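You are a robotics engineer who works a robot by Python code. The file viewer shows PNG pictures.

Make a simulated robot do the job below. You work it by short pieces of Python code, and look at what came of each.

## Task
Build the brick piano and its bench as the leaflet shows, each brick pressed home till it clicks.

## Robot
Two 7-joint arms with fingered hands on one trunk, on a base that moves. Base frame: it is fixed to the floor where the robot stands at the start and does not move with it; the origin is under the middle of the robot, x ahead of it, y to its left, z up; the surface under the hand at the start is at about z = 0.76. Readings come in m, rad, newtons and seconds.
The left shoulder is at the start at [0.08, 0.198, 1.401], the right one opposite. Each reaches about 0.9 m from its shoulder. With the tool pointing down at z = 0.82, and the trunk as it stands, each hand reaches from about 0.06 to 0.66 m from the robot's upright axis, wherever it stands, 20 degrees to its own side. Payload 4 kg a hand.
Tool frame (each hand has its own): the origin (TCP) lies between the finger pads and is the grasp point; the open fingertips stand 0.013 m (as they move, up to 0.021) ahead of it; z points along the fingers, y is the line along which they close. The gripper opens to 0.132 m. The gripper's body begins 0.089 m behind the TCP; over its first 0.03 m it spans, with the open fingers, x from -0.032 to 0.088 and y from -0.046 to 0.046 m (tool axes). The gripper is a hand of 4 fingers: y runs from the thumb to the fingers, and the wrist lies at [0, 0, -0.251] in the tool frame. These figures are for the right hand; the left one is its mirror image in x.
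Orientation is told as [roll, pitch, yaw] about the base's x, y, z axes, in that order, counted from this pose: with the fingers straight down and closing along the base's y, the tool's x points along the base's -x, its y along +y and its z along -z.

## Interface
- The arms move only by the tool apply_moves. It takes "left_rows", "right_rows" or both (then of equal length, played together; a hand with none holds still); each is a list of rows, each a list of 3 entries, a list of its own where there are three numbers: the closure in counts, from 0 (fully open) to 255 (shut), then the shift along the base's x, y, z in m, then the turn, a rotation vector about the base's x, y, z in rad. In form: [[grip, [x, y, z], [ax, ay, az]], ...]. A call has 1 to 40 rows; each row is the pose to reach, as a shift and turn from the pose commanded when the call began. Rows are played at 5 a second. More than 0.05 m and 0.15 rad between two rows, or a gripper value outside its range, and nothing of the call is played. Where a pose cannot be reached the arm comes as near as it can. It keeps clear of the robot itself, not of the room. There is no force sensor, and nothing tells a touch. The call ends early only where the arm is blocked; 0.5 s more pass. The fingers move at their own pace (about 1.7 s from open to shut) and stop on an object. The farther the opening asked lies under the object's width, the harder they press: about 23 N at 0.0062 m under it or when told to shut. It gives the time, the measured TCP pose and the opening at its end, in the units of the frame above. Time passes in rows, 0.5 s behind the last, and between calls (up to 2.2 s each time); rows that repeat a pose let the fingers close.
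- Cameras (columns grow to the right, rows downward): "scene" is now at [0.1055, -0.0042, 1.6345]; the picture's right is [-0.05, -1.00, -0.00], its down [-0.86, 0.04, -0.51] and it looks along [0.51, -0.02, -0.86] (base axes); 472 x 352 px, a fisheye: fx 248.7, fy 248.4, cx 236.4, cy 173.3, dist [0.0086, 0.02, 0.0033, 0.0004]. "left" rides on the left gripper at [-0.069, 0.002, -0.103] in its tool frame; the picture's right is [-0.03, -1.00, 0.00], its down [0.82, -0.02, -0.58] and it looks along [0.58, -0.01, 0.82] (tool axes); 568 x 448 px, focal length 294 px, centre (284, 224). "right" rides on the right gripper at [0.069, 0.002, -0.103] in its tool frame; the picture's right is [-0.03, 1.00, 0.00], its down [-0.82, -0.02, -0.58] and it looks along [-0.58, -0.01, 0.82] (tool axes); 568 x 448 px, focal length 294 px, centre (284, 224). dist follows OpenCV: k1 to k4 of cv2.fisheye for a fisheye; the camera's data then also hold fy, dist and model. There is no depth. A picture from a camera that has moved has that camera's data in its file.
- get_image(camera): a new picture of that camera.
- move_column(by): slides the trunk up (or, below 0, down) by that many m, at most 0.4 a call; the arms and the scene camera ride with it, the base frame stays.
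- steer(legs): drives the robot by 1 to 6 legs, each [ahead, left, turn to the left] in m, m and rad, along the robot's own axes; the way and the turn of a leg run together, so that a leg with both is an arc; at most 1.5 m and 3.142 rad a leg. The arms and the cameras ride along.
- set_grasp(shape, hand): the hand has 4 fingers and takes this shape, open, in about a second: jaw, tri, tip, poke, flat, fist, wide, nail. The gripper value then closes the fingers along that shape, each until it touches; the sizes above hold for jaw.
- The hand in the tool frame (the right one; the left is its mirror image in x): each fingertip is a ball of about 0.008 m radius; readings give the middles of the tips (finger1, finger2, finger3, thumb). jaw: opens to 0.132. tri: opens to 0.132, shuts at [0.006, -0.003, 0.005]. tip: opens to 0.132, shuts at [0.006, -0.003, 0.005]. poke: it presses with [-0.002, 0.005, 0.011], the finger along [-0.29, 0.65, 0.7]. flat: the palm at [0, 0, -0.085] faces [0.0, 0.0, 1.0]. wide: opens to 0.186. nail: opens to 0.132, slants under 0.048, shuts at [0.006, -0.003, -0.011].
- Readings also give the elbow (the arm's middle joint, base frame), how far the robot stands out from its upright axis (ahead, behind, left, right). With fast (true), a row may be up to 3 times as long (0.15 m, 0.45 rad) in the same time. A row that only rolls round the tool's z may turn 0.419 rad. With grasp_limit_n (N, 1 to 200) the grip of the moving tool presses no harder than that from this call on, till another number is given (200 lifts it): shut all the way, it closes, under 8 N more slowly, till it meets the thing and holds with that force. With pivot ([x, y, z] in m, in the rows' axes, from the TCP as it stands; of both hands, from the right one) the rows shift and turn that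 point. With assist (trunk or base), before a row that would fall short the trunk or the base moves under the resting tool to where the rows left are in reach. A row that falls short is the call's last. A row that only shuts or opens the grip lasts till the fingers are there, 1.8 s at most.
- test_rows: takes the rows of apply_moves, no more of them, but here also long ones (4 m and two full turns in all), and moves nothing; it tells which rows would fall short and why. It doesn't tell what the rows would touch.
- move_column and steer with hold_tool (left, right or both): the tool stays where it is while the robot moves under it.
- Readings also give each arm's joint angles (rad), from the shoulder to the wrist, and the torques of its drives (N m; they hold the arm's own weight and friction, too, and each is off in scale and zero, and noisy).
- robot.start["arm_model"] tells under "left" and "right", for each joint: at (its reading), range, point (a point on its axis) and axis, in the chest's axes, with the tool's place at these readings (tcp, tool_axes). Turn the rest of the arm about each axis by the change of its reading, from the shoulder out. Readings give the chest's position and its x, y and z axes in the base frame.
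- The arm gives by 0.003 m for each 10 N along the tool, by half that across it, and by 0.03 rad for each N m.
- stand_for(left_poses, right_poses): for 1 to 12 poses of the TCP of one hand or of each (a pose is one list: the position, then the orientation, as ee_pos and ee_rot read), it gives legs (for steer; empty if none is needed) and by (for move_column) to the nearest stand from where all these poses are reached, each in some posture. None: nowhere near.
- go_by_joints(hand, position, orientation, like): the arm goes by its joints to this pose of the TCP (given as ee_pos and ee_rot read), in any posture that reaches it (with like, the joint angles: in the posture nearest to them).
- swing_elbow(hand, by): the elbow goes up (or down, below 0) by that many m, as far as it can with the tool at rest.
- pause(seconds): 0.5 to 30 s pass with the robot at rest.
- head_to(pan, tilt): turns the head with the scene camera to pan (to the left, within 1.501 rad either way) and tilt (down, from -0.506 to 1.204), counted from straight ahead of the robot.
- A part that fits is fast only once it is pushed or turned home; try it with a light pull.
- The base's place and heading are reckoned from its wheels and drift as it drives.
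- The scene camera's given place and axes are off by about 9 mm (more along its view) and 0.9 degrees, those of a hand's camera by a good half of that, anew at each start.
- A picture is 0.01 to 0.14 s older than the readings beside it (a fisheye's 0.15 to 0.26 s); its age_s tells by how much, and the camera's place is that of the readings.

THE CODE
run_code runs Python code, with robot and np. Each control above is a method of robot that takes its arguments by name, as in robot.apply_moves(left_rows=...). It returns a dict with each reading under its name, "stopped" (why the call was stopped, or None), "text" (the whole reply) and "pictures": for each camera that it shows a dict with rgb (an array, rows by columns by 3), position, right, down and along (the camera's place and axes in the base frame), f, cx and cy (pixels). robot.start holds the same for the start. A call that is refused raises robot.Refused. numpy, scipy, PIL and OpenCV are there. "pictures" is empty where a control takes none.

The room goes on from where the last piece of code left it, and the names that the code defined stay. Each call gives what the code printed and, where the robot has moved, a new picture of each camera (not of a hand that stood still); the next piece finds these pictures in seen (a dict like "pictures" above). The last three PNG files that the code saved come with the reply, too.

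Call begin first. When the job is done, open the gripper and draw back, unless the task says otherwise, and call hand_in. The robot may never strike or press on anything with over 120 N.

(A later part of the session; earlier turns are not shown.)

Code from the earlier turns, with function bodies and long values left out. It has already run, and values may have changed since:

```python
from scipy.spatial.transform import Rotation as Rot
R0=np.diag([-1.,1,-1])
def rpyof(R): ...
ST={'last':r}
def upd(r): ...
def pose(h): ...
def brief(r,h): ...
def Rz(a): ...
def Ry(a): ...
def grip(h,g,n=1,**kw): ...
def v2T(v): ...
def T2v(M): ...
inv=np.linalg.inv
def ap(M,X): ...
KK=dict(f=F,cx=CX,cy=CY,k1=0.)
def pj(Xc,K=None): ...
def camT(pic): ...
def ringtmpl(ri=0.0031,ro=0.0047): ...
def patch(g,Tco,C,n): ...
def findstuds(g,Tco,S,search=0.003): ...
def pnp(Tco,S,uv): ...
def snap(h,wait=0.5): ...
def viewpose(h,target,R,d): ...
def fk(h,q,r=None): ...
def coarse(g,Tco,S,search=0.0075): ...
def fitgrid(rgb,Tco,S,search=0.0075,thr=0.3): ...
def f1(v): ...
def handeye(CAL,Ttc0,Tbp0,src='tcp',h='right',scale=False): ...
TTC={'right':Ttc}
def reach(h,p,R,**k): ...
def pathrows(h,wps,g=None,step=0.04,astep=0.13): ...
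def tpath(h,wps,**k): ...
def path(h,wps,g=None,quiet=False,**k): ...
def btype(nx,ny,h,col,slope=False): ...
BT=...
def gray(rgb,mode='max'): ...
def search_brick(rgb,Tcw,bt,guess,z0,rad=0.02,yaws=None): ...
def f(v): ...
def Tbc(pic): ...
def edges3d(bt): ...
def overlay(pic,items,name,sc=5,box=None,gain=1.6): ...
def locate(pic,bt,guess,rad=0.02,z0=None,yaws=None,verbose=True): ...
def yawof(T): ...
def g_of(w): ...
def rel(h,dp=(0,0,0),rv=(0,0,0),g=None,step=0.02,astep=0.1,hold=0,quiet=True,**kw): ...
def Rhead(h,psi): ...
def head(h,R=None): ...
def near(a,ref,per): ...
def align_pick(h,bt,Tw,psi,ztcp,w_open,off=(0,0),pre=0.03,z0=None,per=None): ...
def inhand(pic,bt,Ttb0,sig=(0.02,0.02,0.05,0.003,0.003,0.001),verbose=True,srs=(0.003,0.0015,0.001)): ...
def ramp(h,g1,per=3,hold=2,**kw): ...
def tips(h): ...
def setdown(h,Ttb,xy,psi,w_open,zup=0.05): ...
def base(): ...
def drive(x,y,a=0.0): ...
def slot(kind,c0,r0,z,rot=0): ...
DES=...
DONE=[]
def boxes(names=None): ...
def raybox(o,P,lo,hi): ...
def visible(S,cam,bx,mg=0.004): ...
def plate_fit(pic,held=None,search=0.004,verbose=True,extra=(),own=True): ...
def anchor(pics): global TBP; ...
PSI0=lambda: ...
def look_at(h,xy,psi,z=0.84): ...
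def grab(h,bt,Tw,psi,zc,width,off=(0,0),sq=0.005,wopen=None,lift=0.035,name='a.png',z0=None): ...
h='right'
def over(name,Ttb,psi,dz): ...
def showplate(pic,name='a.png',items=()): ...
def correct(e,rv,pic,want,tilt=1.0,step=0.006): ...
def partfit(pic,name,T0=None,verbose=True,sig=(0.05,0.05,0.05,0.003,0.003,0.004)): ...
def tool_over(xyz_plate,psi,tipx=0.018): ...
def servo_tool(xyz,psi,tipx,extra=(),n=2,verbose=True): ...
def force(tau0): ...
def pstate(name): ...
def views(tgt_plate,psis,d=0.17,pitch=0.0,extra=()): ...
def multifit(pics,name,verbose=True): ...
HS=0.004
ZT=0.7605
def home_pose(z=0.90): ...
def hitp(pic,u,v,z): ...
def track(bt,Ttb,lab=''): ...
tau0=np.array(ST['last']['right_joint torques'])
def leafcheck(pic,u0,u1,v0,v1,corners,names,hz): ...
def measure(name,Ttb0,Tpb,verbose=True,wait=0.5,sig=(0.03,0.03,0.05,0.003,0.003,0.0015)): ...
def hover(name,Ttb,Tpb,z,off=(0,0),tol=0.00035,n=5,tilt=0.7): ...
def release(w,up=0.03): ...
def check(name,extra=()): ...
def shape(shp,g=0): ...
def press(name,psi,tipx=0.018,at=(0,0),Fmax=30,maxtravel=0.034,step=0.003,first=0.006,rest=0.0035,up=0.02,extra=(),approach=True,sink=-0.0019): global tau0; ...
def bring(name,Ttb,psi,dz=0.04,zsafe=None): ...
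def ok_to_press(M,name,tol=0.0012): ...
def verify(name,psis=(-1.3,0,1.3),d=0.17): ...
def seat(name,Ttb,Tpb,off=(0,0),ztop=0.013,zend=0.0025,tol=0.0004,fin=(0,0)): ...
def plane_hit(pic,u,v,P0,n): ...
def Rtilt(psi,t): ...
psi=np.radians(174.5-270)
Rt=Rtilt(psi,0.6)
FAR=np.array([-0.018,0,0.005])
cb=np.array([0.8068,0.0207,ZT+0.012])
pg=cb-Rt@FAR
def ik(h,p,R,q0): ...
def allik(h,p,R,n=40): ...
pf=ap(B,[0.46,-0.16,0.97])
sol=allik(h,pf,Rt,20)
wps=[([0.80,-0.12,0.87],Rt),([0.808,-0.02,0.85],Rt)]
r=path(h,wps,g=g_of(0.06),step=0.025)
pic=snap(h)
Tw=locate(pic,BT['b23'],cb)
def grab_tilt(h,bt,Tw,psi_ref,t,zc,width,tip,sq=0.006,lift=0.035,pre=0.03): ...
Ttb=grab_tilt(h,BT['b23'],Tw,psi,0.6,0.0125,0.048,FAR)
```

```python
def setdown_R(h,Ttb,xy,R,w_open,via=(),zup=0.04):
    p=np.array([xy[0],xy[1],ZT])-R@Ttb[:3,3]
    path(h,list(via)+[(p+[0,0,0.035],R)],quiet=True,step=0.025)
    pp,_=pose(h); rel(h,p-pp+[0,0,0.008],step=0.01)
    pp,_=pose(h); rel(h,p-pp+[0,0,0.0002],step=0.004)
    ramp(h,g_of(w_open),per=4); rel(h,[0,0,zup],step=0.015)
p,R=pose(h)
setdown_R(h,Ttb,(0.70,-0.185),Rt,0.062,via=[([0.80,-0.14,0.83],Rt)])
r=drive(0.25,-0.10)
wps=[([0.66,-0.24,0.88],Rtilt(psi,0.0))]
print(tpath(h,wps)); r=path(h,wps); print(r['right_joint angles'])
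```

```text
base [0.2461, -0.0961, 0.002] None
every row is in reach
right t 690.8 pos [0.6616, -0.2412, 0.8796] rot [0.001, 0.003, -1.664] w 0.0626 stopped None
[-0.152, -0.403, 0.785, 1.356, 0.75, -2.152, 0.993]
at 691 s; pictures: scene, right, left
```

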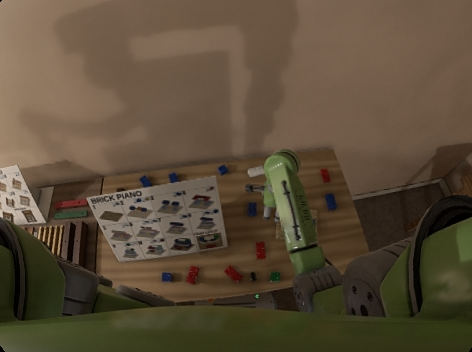

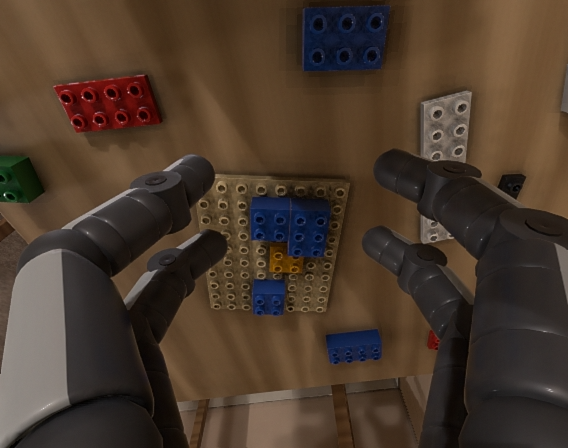

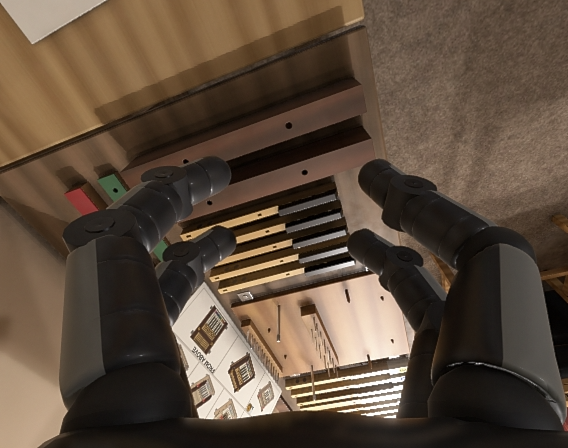

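```python
path(h,[([0.70,-0.225,0.85],Rhead(h,psi))],quiet=True)
pic=snap(h); Tw=locate(pic,BT['b23'],(0.70,-0.185))
Ttb=grab(h,BT['b23'],Tw,psi,0.016,0.048,off=(0.018,0),sq=0.006)
Ttb,Tpb=bring('backR',Ttb,PSI0())
e,rv,pic=seat('backR',Ttb,Tpb,off=(0.0015,0.002),ztop=0.027)
```

```text
found [ 0.7009 -0.1865] yaw 174.4 score 0.61 studs 6 / 6 res 0.09
  found [ 0.7    -0.1866] yaw 174.4 score 0.65 studs 6 / 6 res 0.11
  corr mm [  0.8   0.4 -29. ] mrad [-1.  1.  7.]
  found [ 0.699  -0.1857] yaw 174.3 score 0.68 studs 6 / 6 res 0.17
  corr mm [-1.  -0.2 -0.2] mrad [ 1. -0. -3.]
  found [ 0.699  -0.1857] yaw 174.2 score 0.69 studs 6 / 6 res 0.21
  in hand: pos mm [17.5 -0.9 21.4] change mrad/mm [  5.3 -11.3  -4.2   0.2   0.4  -0.7] studs 6 res 0.04
  in hand: pos mm [17.6 -0.6 21. ] change mrad/mm [-5.1 -7.  -2.2 -0.3 -0.1  0.3] studs 6 res 0.07
  w 0.0423 [[17.6, 29.9, 6.1], [-17.3, 27.2, 5.6], [-18.7, -26.6, 5.2], [17.6, -30.5, 5.7]]
  in hand: pos mm [17.8 -0.5 21.8] change mrad/mm [-5.8 -3.1  1.4 -0.  -0.2 -0.8] studs 6 res 0.05
  in hand: pos mm [17.9 -0.2 21.9] change mrad/mm [-1.7  3.6  1.4 -0.3 -0.1 -0. ] studs 6 res 0.12
  plate: studs 22 / 57 res 0.12 off mm [ 4.2 -1.6 -0.8] mrad [-1. -2. -6.]
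  plate centre [ 0.6308 -0.3545  0.7667] yaw -99.39
  part-home mm [-3.33  1.32 40.29] mrad [-11. -16.  11.] | in hand [17.9 -0.2 21.9] | n 24
  part-home mm [ 1.64  1.86 28.66] mrad [ -3. -13.   2.] | in hand [17.8 -0.3 21.9] | n 22
  part-home mm [ 0.74  1.91 26.5 ] mrad [ 3.  3. -7.] | in hand [17.8 -0.3 21.9] | n 23
  part-home mm [ 1.47  1.82 27.11] mrad [0. 2. 2.] | in hand [17.9 -0.3 21.9] | n 23
  part-home mm [1.36 2.18 6.26] mrad [2. 1. 2.] | in hand [17.8 -0.3 21.9] | n 20
  part-home mm [0.01 0.86 4.71] mrad [0. 2. 3.] | in hand [17.8 -0.3 21.9] | n 19
  part-home mm [0.15 0.29 5.89] mrad [ 4. -0. -6.] | in hand [17.7 -0.3 21.9] | n 18
  part-home mm [ 0.14 -0.    3.64] mrad [18. -0.  1.] | in hand [17.3 -0.3 21.7] | n 18
  part-home mm [0.26 0.15 3.41] mrad [22.  2. -3.] | in hand [17.2 -0.1 21.7] | n 19
at 716 s; pictures: scene, right, b.png, a.png
```

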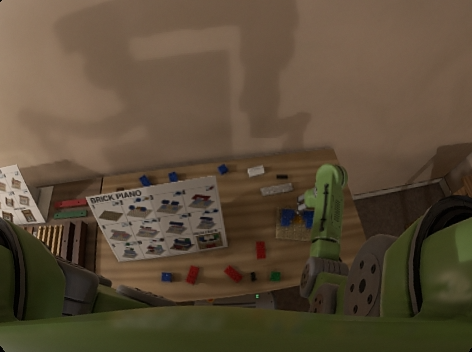

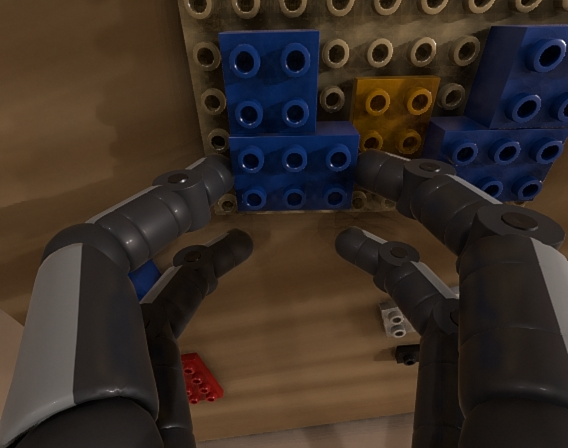

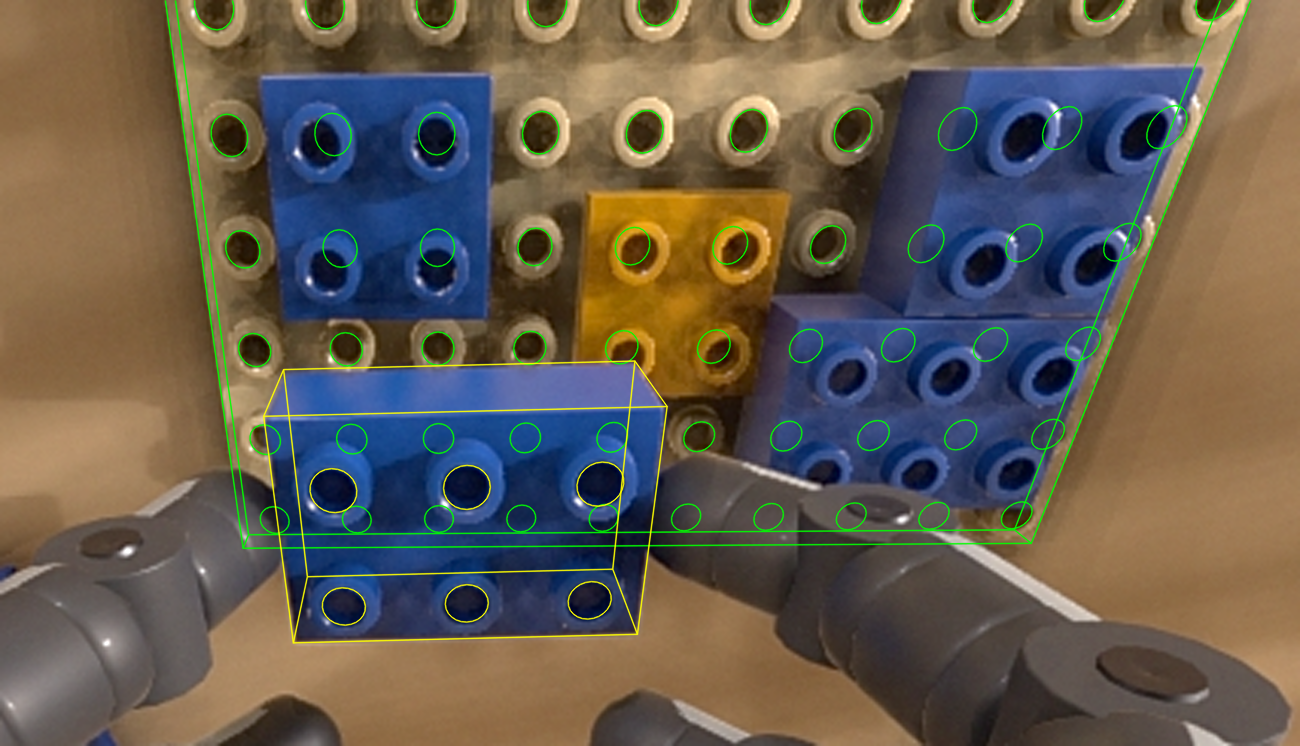

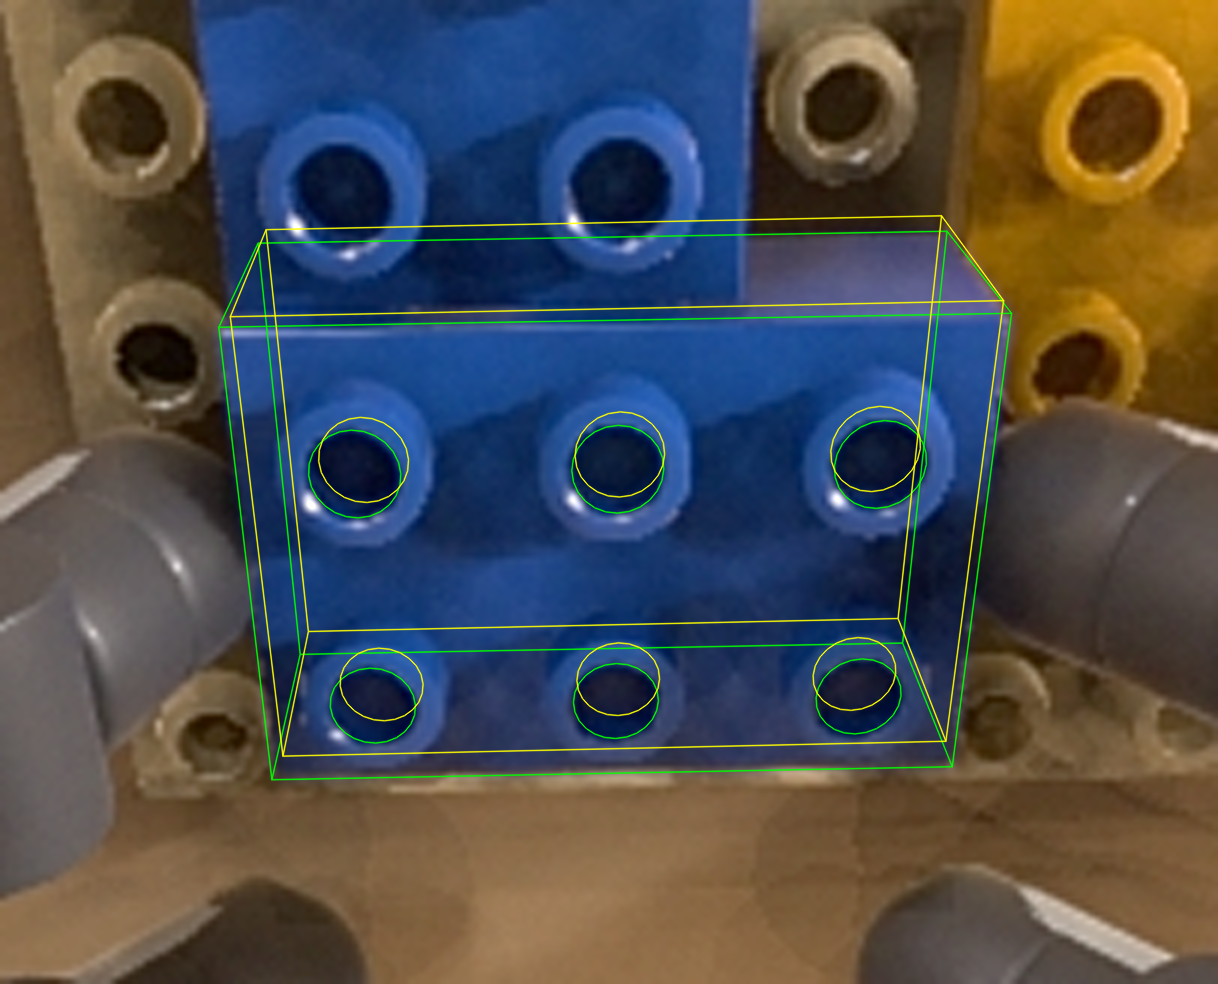

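```python
def press(name,psi,tipx=0.018,at=(0,0),Fmax=32,Fmin=20,maxtravel=0.030,step=0.003,first=0.006,rest=0.0035,up=0.02,extra=(),sink=-0.0012,tilt=0.0):
    global tau0
    d=DES[name]; top=d['T'][:3,3]+[at[0],at[1],d['bt']['h']+HS]; ex=[name]+list(extra)
    p,R=tool_over(top+[0,0,rest+0.012],psi,tipx); p0,Rn=pose('right')
    path('right',[([p[0],p[1],max(p[2],p0[2])],R),(p,R)],quiet=True,step=0.025)
    servo_tool(top+[0,0,rest+0.002],psi,tipx,extra=ex,n=4,verbose=False)
    tau0=np.array(ST['last']['right_joint torques']); tot=0; out=[]
    while tot<maxtravel-1e-6:
        dz=first if tot==0 else step
        r=rel('right',[0,0,-dz],step=0.002); tot+=dz
        pic=snap('right'); Tcp=plate_fit(pic,extra=ex,verbose=False); Tm=inv(Tcp)@inv(TTC['right'])
        o=ap(Tm,[tipx,0,0.013])-top; Fz=force(tau0)
        out.append('%d:(%.1f %.1f %.1f) %.0fN'%(round(tot*1000),*(o*1000),Fz))
        if Fz>Fmax or r['stopped'] or (o[2]<sink and Fz>=Fmin): break
    print('   ',' | '.join(out))
    rel('right',[0,0,tot*0.6],step=0.005); rel('right',[0,0,tot*0.4+up],step=0.012)
    return pic
ramp(h,g_of(0.058),per=4); rel(h,[0,0,0.03],step=0.01)
M,pic=check('backR')
if ok_to_press(M,'backR',0.0015):
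    shape('jaw',255); pic=press('backR',PSI0()+np.pi/2,tipx=0,at=(0,-0.0005)); grip(h,g_of(0.08),2); V,M=verify('backR',(1.3,0,-1.3))
```

```text
backR vs home mm [0.11 0.42 3.3 ] mrad [33.  5.  1.] studs 6
   stud offsets: lateral max 0.37, z 2.93..3.63
    6:(-0.8 2.0 2.8) 7N | 9:(-0.6 2.4 2.2) 13N | 12:(-0.6 2.4 0.2) 15N | 15:(-0.7 2.5 -0.2) 19N | 18:(-1.0 2.9 -0.7) 22N | 21:(-1.0 3.3 -1.0) 25N | 24:(-1.0 3.5 -1.1) 29N | 27:(-0.9 3.9 -1.3) 33N
backR vs home mm [-0.11  0.04  0.04] mrad [ 2.  4. -2.] stud z -0.04 0.11 res 0.09 n [6, 6, 6]
  plate centre [ 0.6277 -0.354   0.7679] yaw -99.97
at 759 s; pictures: scene, right, a.png
```

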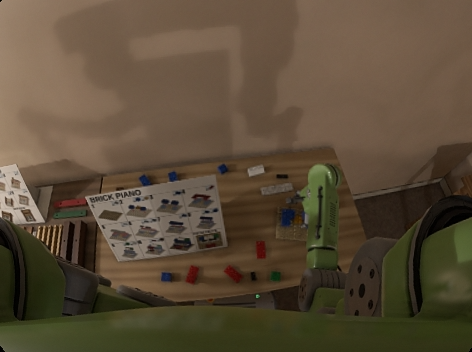

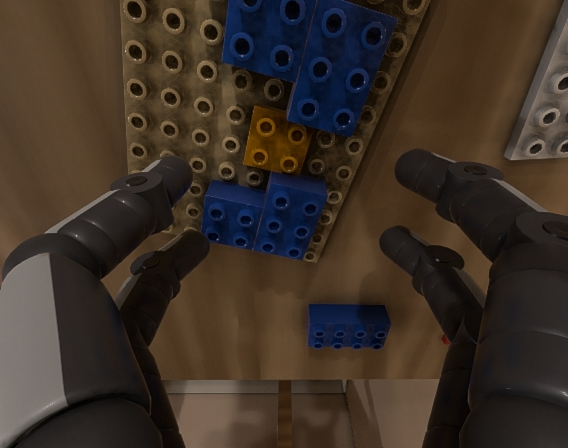

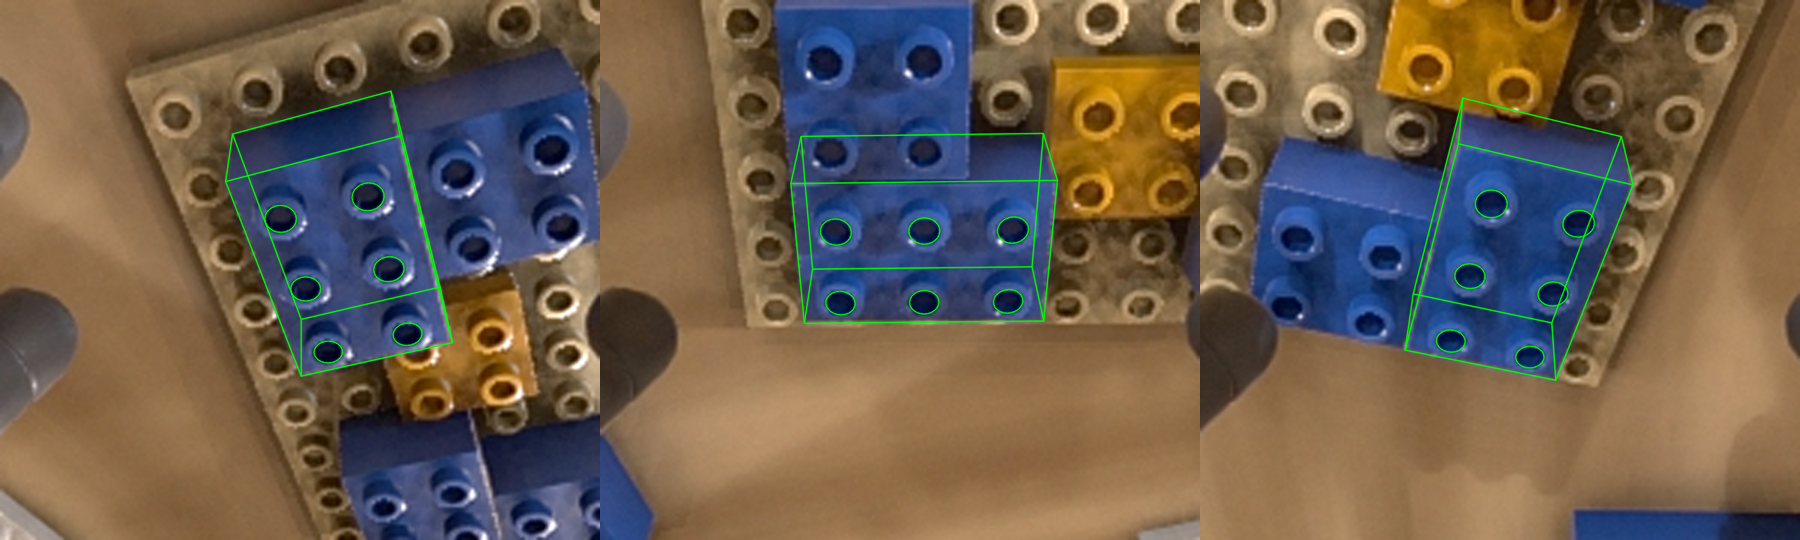

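```python
DONE.append('backR')
def grab_plate(bt,Tw,psi,width=0.032,off=(0,0),lim=15,down=0.005):
    global tau0
    h='right'
    Tw,pic=align_pick(h,bt,Tw,psi,ZT-0.001,min(width+0.012,0.046),off=off,pre=0.02)
    tau0=np.array(ST['last']['right_joint torques'])
    pic=snap(h); Ttb=inhand(pic,bt,inv(pic['Tbt'])@Tw,verbose=False,sig=(0.003,0.003,0.02,0.003,0.003,0.002))
    rel(h,[0,0,-(Ttb[2,3]+0.003)-(down-0.002)],step=0.002)
    Ttb[2,3]=-0.0033
    Ttb,pic=track(bt,Ttb,'down')
    grip(h,255,2,grasp_limit_n=lim); grip(h,255,5); grip(h,255,5)
    Ttb,pic=track(bt,Ttb,'shut')
    for k in range(4):
        rel(h,[0,0,0.002]); Ttb,pic=track(bt,Ttb,'lift')
    for k in range(3):
        rel(h,[0.004*(-1)**k,0,0.0007],hold=5); Ttb,pic=track(bt,Ttb,'hold')
    overlay(pic,[(inv(TTC[h])@Ttb,bt)],'a.png',6)
    return Ttb
home_pose()
r=drive(0.15,-0.10)
shape('nail',g_of(0.044))
pic=look_at(h,(0.54,-0.20),-0.1); Tw=locate(pic,BT['red'],(0.54,-0.20))
Ttb=grab_plate(BT['red'],Tw,near(yawof(Tw),0,np.pi))
```

```text
base [0.1517, -0.1, -0.001] None
  found [ 0.5371 -0.2064] yaw 179.0 score 0.58 studs 8 / 8 res 0.07
  found [ 0.5384 -0.2051] yaw 178.9 score 0.59 studs 8 / 8 res 0.19
  corr mm [  0.7  -0.2 -21.4] mrad [0. 0. 5.]
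  found [ 0.5399 -0.2068] yaw 179.0 score 0.54 studs 8 / 8 res 0.52
  corr mm [ 1.6  0.2 -0.9] mrad [ 1. -1. -6.]
down in hand [ 0.7  0.2 -3.9] tilt [-3.  2.] over table -0.4 F 6.1 tips y [ 30.4  30.  -30.  -30.4] z [-10.3 -11.1 -10.6 -11. ]
shut in hand [ 1.1 -0.6 -4.7] tilt [-1.  4.] over table -0.3 F 4.7 tips y [ 20.   20.  -20.8 -22.4] z [-11.7 -12.4 -12.1 -11.3]
lift in hand [ 1.1 -0.6 -4.1] tilt [-4.  4.] over table 0.3 F 2.1 tips y [ 20.   20.  -20.8 -22.4] z [-11.7 -12.4 -12.1 -11.3]
lift in hand [ 1.  -0.8 -3.4] tilt [-5. -7.] over table 0.7 F -0.2 tips y [ 20.   20.  -21.6 -22.4] z [-11.7 -12.4 -10.8 -11.3]
lift in hand [ 1.  -1.  -2.1] tilt [ -6. -19.] over table 1.7 F -0.2 tips y [ 19.1  20.  -20.8 -22.4] z [-12.1 -12.4 -12.4 -11.3]
lift in hand [ 1.  -1.1 -2. ] tilt [ -6. -13.] over table 4.1 F -0.3 tips y [ 19.1  20.  -20.8 -22.4] z [-12.1 -12.4 -12.4 -11.3]
hold in hand [ 1.  -1.1 -2. ] tilt [ -6. -13.] over table 4.3 F -0.9 tips y [ 19.1  20.  -20.8 -22.4] z [-12.1 -12.4 -12.4 -11.3]
hold in hand [ 1.1 -1.  -2. ] tilt [-8.  5.] over table 4.2 F -0.2 tips y [ 19.   20.2 -20.8 -22.4] z [-11.  -10.9 -12.4 -11.3]
hold in hand [ 1.1 -1.  -2. ] tilt [-9.  6.] over table 4.8 F -0.7 tips y [ 19.   20.2 -20.8 -22.4] z [-11.  -10.9 -12.4 -11.3]
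at 790 s; pictures: scene, right, left, a.png
```

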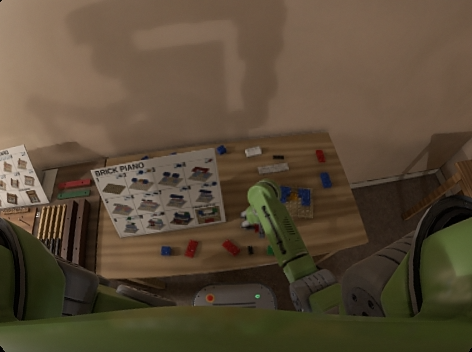

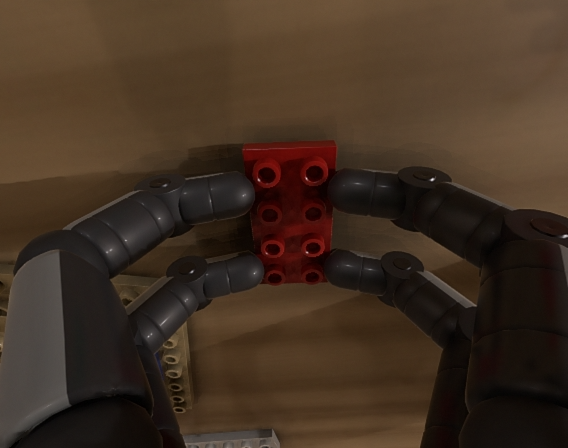

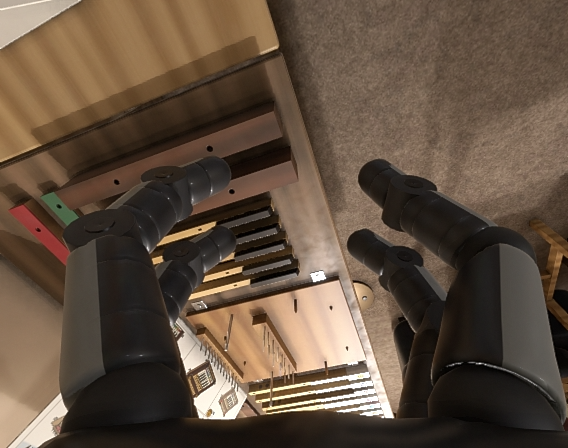

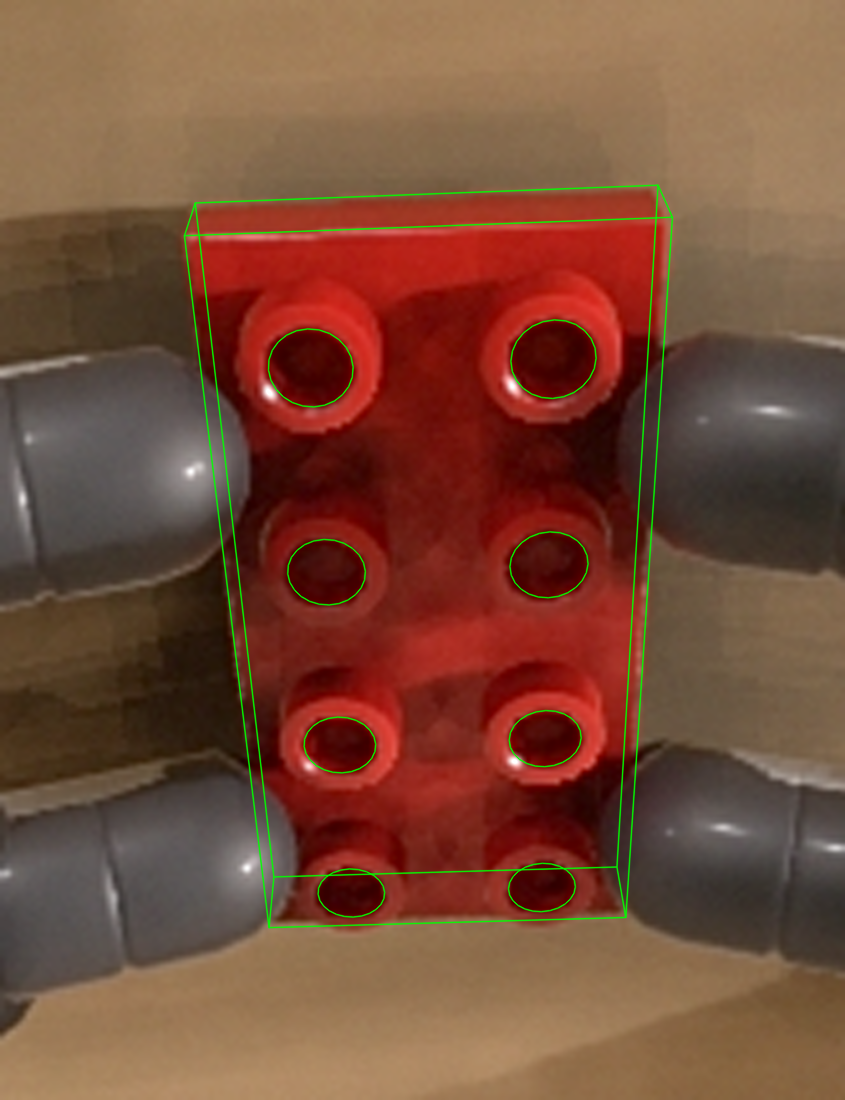

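```python
rel(h,[0,0,0.015],step=0.005)
Ttb,Tpb=bring('redL',Ttb,PSI0(),dz=0.025)
e,rv,pic=seat('redL',Ttb,Tpb)
```

```text
in hand: pos mm [ 1.1 -1.  -1.9] change mrad/mm [-7.1 -3.9 -0.6 -0.  -0.1 -0.1] studs 8 res 0.18
  plate: studs 33 / 54 res 0.1 off mm [ 0.5 -0.5 -0.1] mrad [ 1. -3.  1.]
  plate centre [ 0.6271 -0.3545  0.7679] yaw -99.94
  part-home mm [-0.73  1.66 35.37] mrad [ 0. 10.  4.] | in hand [ 1.1 -0.9 -2. ] | n 35
  part-home mm [-0.21 -0.81 12.89] mrad [ 1. -1. -4.] | in hand [ 1.  -1.  -1.9] | n 30
  part-home mm [ 0.03  0.   12.36] mrad [ 1. -2. -4.] | in hand [ 1.  -1.  -1.9] | n 29
  part-home mm [ 0.03  0.05 12.33] mrad [ 0. -2. -4.] | in hand [ 1.1 -1.  -1.9] | n 28
  part-home mm [-0.25  0.15  6.  ] mrad [-3.  6.  5.] | in hand [ 1.1 -1.  -2. ] | n 26
  part-home mm [0.23 0.17 4.56] mrad [-2.  6.  5.] | in hand [ 1.1 -1.  -2. ] | n 25
  part-home mm [0.15 0.3  3.59] mrad [-1.  7. -1.] | in hand [ 1.  -0.9 -2. ] | n 24
at 801 s; pictures: scene, right, b.png, a.png
```

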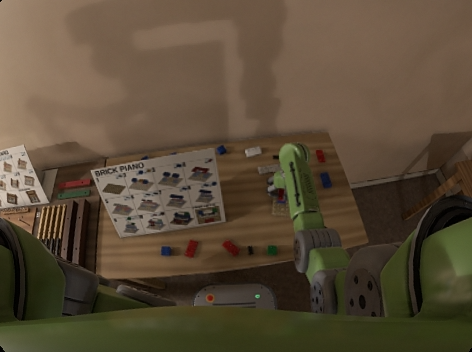

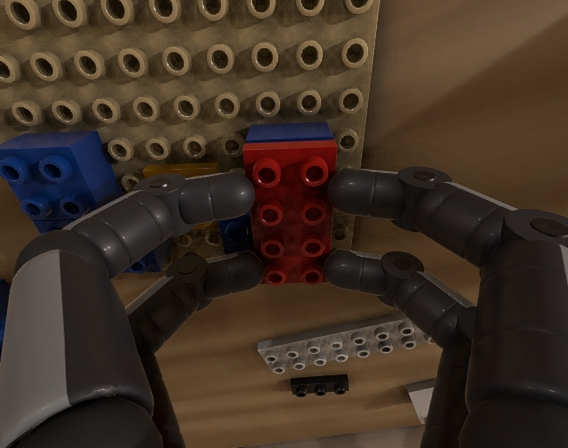

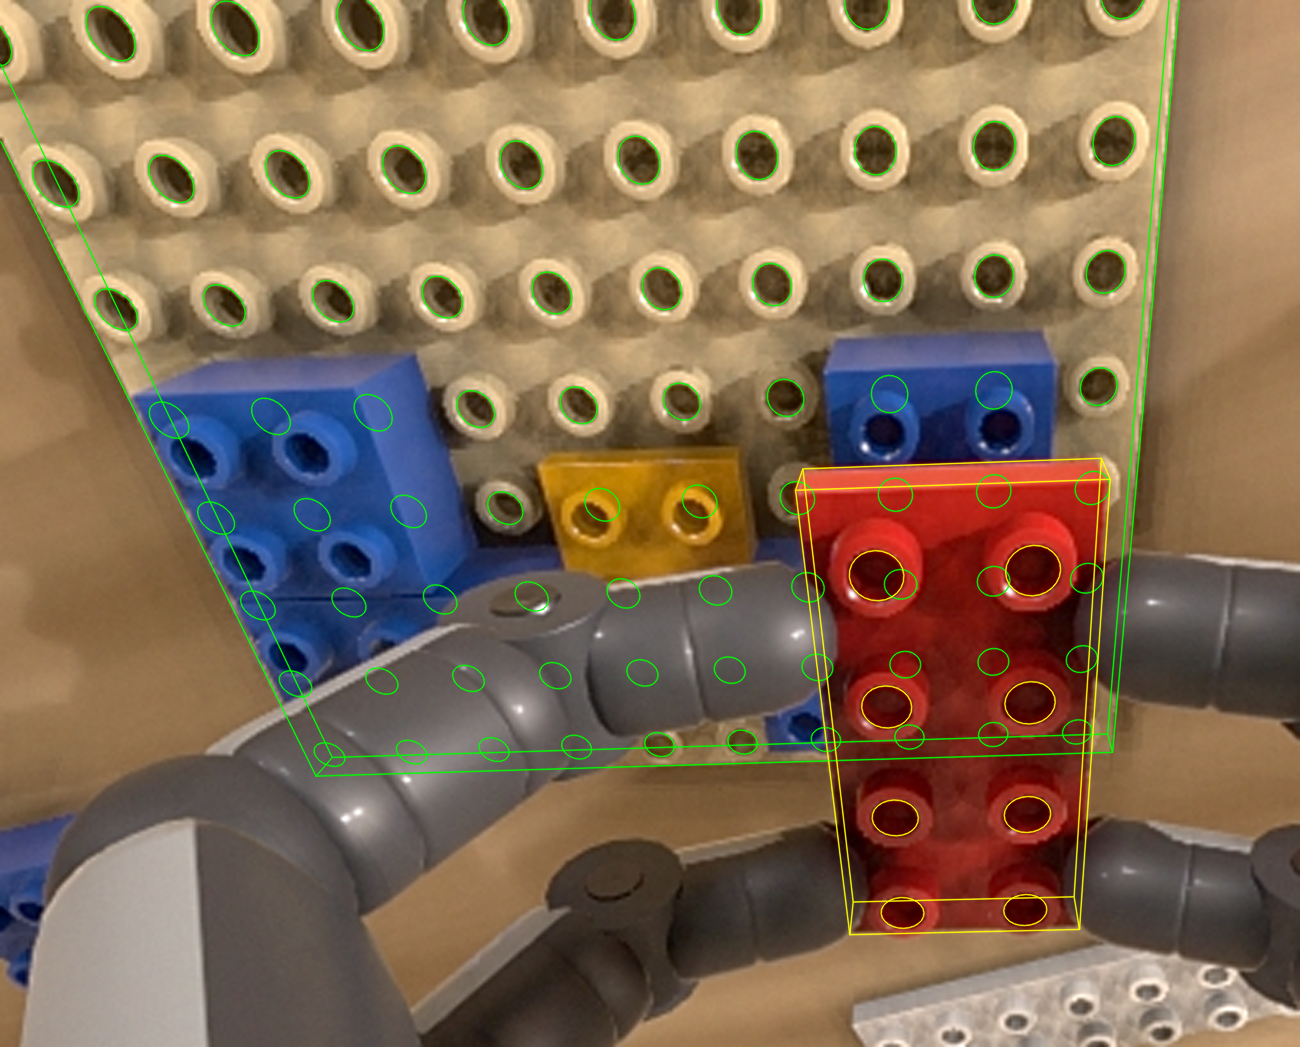

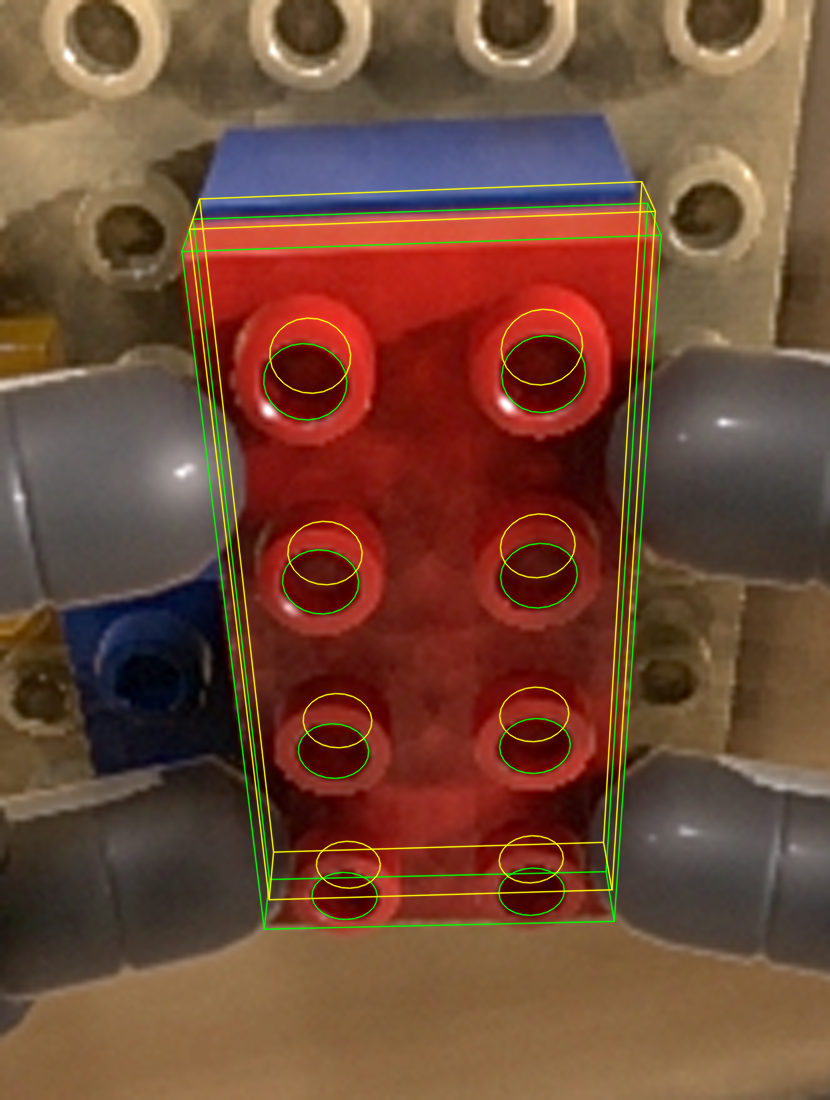

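```python
rel(h,[0,0,-0.001]); e,rv,pic=measure('redL',Ttb,Tpb)
release(0.044,up=0.035); M,pic=check('redL')
if ok_to_press(M,'redL',0.0012):
    rel(h,[0,0,0.015]); shape('jaw',255); pic=press('redL',PSI0(),tipx=0,at=(0,-0.001)); grip(h,g_of(0.08),2); V,M=verify('redL',(0,1.3,-1.3))
```

```text
part-home mm [0.15 0.34 3.4 ] mrad [ 0.  7. -2.] | in hand [ 1.  -0.9 -2. ] | n 24
   redL vs home mm [0.04 0.2  3.26] mrad [-2.  1.  0.] studs 8
   stud offsets: lateral max 0.22, z 3.20..3.31
    6:(1.1 -0.2 2.7) 5N | 9:(1.1 -0.0 2.2) 9N | 12:(1.2 -0.0 1.5) 12N | 15:(1.1 0.0 0.5) 13N | 18:(1.0 0.0 0.0) 18N | 21:(1.1 0.2 -0.4) 22N | 24:(1.3 0.7 -0.9) 26N | 27:(1.3 1.2 -1.2) 31N
redL vs home mm [0.06 0.08 0.08] mrad [ 1. -4. -2.] stud z 0.03 0.13 res 0.08 n [8, 8, 8]
  plate centre [ 0.6276 -0.3542  0.7671] yaw -99.94
at 840 s; pictures: scene, right, a.png
```

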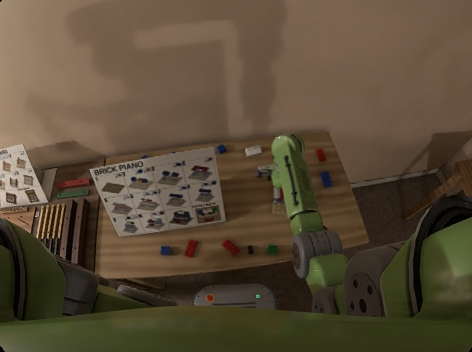

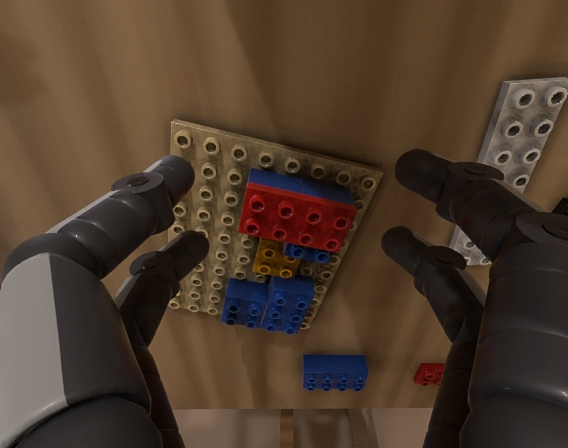

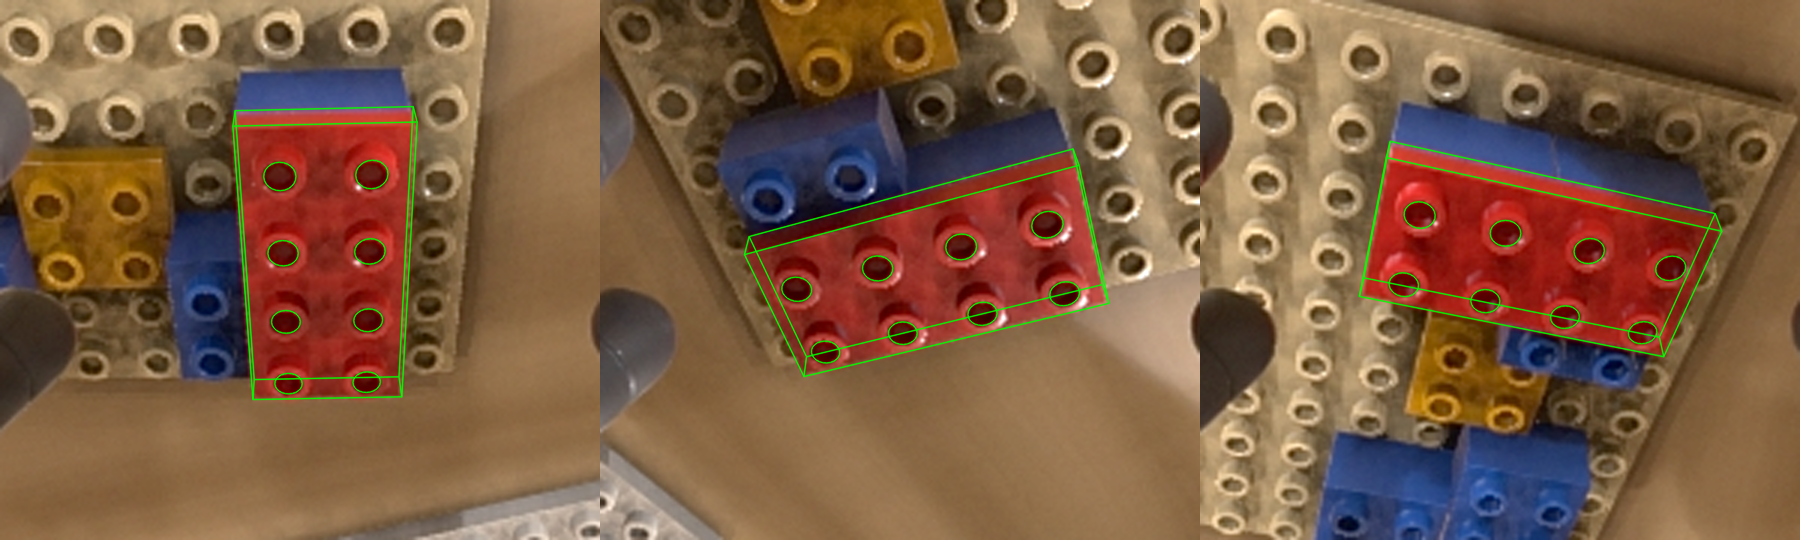

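```python
DONE.append('redL')
def toolpt(u,v,x=0.028):
    T=TTC['right']; d=T[:3,:3]@np.array([(u-KK['cx'])/KK['f'],(v-KK['cy'])/KK['f'],1]); return ((T[:3,3]+d*(x-T[0,3])/d[0])*1000).round(0)
print('nail 44: dip',toolpt(462,181),'pip',toolpt(548,228,0.030))
print('nail on 32: dip',toolpt(428,177),'pip',toolpt(548,228,0.030))
print('jaw on 32: dip',toolpt(408,167),'pip',toolpt(497,219,0.030))
print('jaw on 48: dip',toolpt(428,167),'pip',toolpt(518,222,0.030))
print('jaw shut: dip',toolpt(358,166),'pip',toolpt(444,212,0.030))
print('jaw 80: dip',toolpt(475,169),'pip',toolpt(553,230,0.030))
```

```text
nail 44: dip [ 28.  48. -26.] pip [ 30.  53. -52.]
nail on 32: dip [ 28.  40. -23.] pip [ 30.  53. -52.]
jaw on 32: dip [ 28.  36. -15.] pip [ 30.  44. -48.]
jaw on 48: dip [ 28.  43. -16.] pip [ 30.  48. -50.]
jaw shut: dip [ 28.  21. -14.] pip [ 30.  34. -45.]
jaw 80: dip [ 28.  56. -18.] pip [ 30.  53. -53.]
at 840 s; pictures: none, as the robot has not moved
```

```python
home_pose()
r=drive(0.08,0.0)
shape('nail',g_of(0.044))
pic=look_at(h,(0.452,0.04),-0.3); Tw=locate(pic,BT['red'],(0.452,0.04))
Ttb=grab_plate(BT['red'],Tw,near(yawof(Tw),0,np.pi))
```

```text
base [0.0788, -0.0006, -0.004] None
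  found [0.4559 0.0398] yaw 161.4 score 0.54 studs 8 / 8 res 0.07
  found [0.4558 0.0382] yaw 161.3 score 0.56 studs 8 / 8 res 0.07
  corr mm [ -1.9   1.3 -18.7] mrad [-0. -3.  2.]
  found [0.4562 0.0399] yaw 161.2 score 0.58 studs 8 / 8 res 0.54
  corr mm [ 1.   0.6 -3. ] mrad [-2. -3.  0.]
down in hand [ 1.1 -0.1 -3.7] tilt [-1.  5.] over table 0.0 F 3.8 tips y [ 30.3  29.8 -30.6 -30. ] z [-10.7 -10.8 -11.1 -10.4]
shut in hand [ 1.2 -0.6 -4. ] tilt [-2.  3.] over table 0.0 F 4.4 tips y [ 19.5  20.  -22.  -21.8] z [-12.  -12.1 -12.  -12.3]
lift in hand [ 1.2 -0.6 -3.5] tilt [-4. -0.] over table 0.0 F 1.8 tips y [ 19.5  20.  -22.  -21.8] z [-12.  -12.1 -12.  -11.3]
lift in hand [ 1.3 -0.7 -3.4] tilt [-5.  4.] over table 1.5 F -0.2 tips y [ 19.5  20.  -22.  -22.6] z [-12.  -12.1 -12.  -11.7]
lift in hand [ 1.2 -0.7 -3.4] tilt [-5.  4.] over table 4.3 F -0.1 tips y [ 19.5  20.  -22.  -22.6] z [-12.  -12.1 -12.  -11.7]
lift in hand [ 1.2 -0.5 -1.8] tilt [ 1. 18.] over table 5.4 F 0.2 tips y [ 19.5  20.2 -21.2 -22.1] z [-10.3 -11.3 -12.1 -12.6]
hold in hand [ 1.1 -0.5 -1.8] tilt [-5. 12.] over table 6.2 F -0.2 tips y [ 18.6  19.1 -21.2 -22.1] z [-12.  -11.  -12.1 -12.6]
hold in hand [ 1.  -0.7 -1.5] tilt [-7. -5.] over table 6.7 F -0.1 tips y [ 18.6  19.1 -20.8 -22.7] z [-12.  -11.  -10.8 -11.4]
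hold in hand [ 1.  -0.7 -1.5] tilt [-7. -4.] over table 6.3 F -0.1 tips y [ 18.6  19.1 -20.8 -22.7] z [-12.  -11.  -10.8 -11.4]
at 872 s; pictures: scene, right, left, a.png
```

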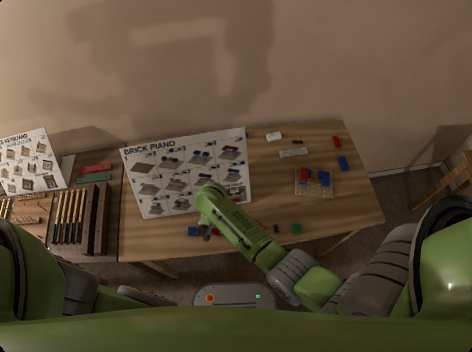

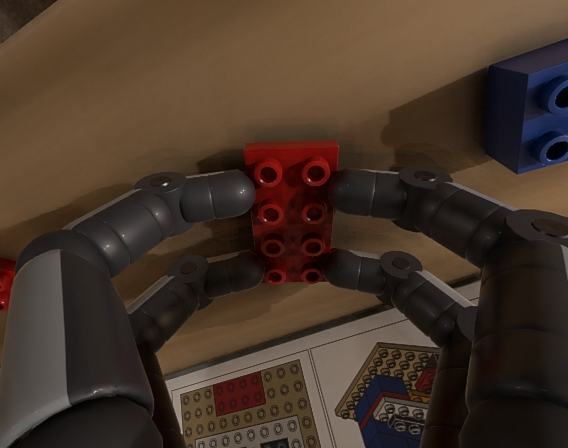

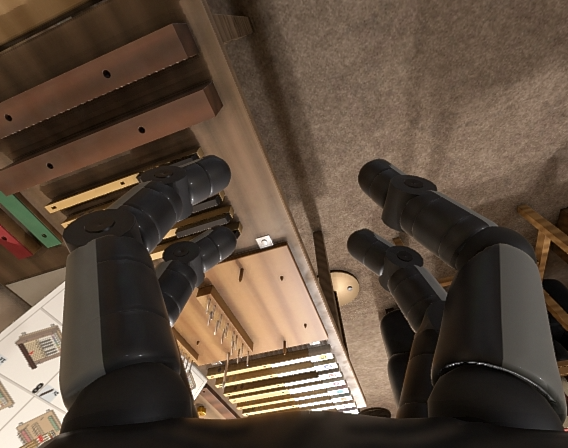

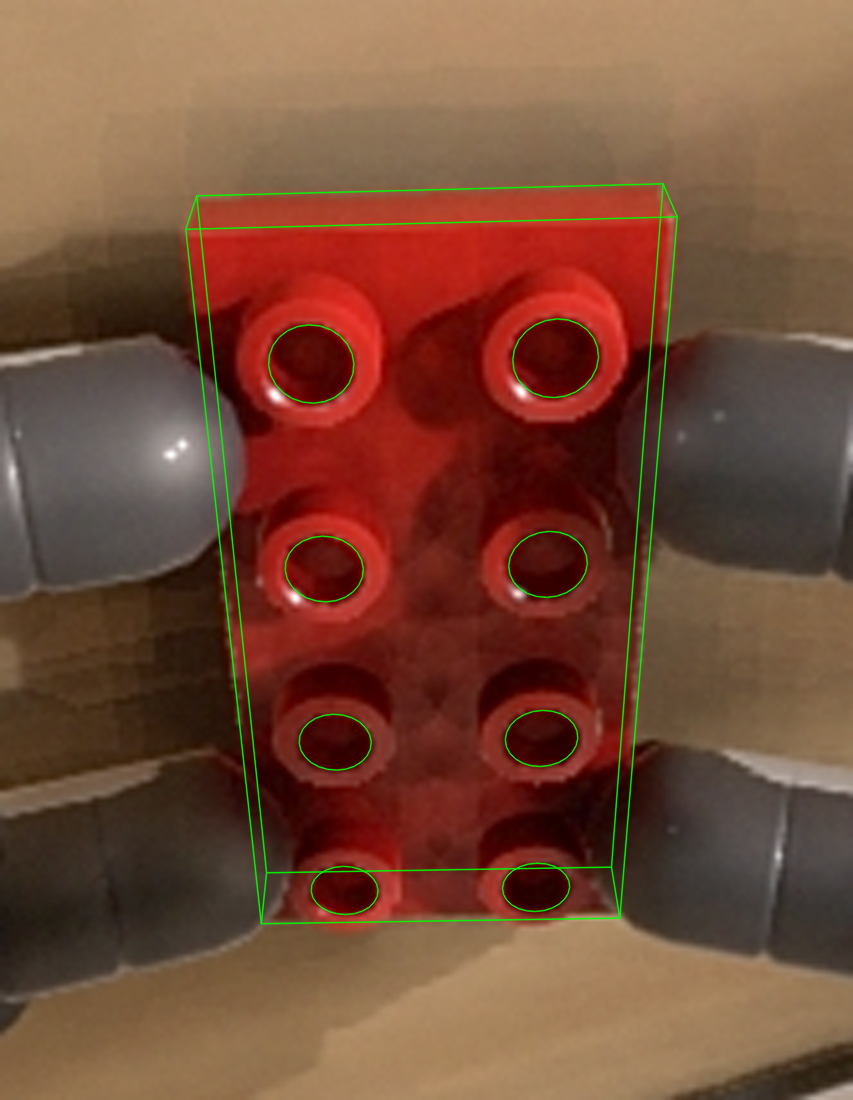

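```python
rel(h,[0,0,0.03],step=0.006)
path(h,[([0.47,-0.22,0.805],Rhead(h,-0.17))],quiet=True,step=0.025)
r=drive(0.17,-0.12) if False else None
p,R=pose(h); path(h,[([0.50,-0.24,0.825],R)],quiet=True,step=0.02)
r=drive(0.17,-0.12)
Ttb,Tpb=bring('redR',Ttb,PSI0(),dz=0.025)
e,rv,pic=seat('redR',Ttb,Tpb,zend=0.0018)
```

```text
base [0.172, -0.1175, -0.005] None
  in hand: pos mm [ 1.  -0.6 -1.5] change mrad/mm [ 3.   0.1  0.5 -0.  -0.1 -0.1] studs 8 res 0.18
  plate: studs 32 / 54 res 0.11 off mm [-0.1 -0.7  1. ] mrad [-0.  4. -2.]
  plate centre [ 0.627  -0.354   0.7681] yaw -100.06
  part-home mm [ 0.06 -1.06 42.19] mrad [ 1. -1.  2.] | in hand [ 1.  -0.6 -1.5] | n 33
  part-home mm [-0.87  1.23 12.77] mrad [-0. -3.  2.] | in hand [ 1.  -0.6 -1.5] | n 24
  part-home mm [ 0.41 -0.46 12.79] mrad [ 1. -2.  2.] | in hand [ 1.  -0.6 -1.5] | n 25
  part-home mm [ 0.36 -0.51 12.75] mrad [ 1. -2.  2.] | in hand [ 1.  -0.6 -1.5] | n 25
  part-home mm [-0.05 -0.07  5.62] mrad [  3. -13.   1.] | in hand [ 1.1 -0.4 -1.5] | n 21
  part-home mm [-0.03  0.19  3.68] mrad [  4. -12.  -2.] | in hand [ 1.1 -0.4 -1.5] | n 20
  part-home mm [-0.04  0.21  3.47] mrad [ 6. -9. -2.] | in hand [ 1.1 -0.3 -1.5] | n 21
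at 888 s; pictures: scene, right, left, b.png, a.png
```

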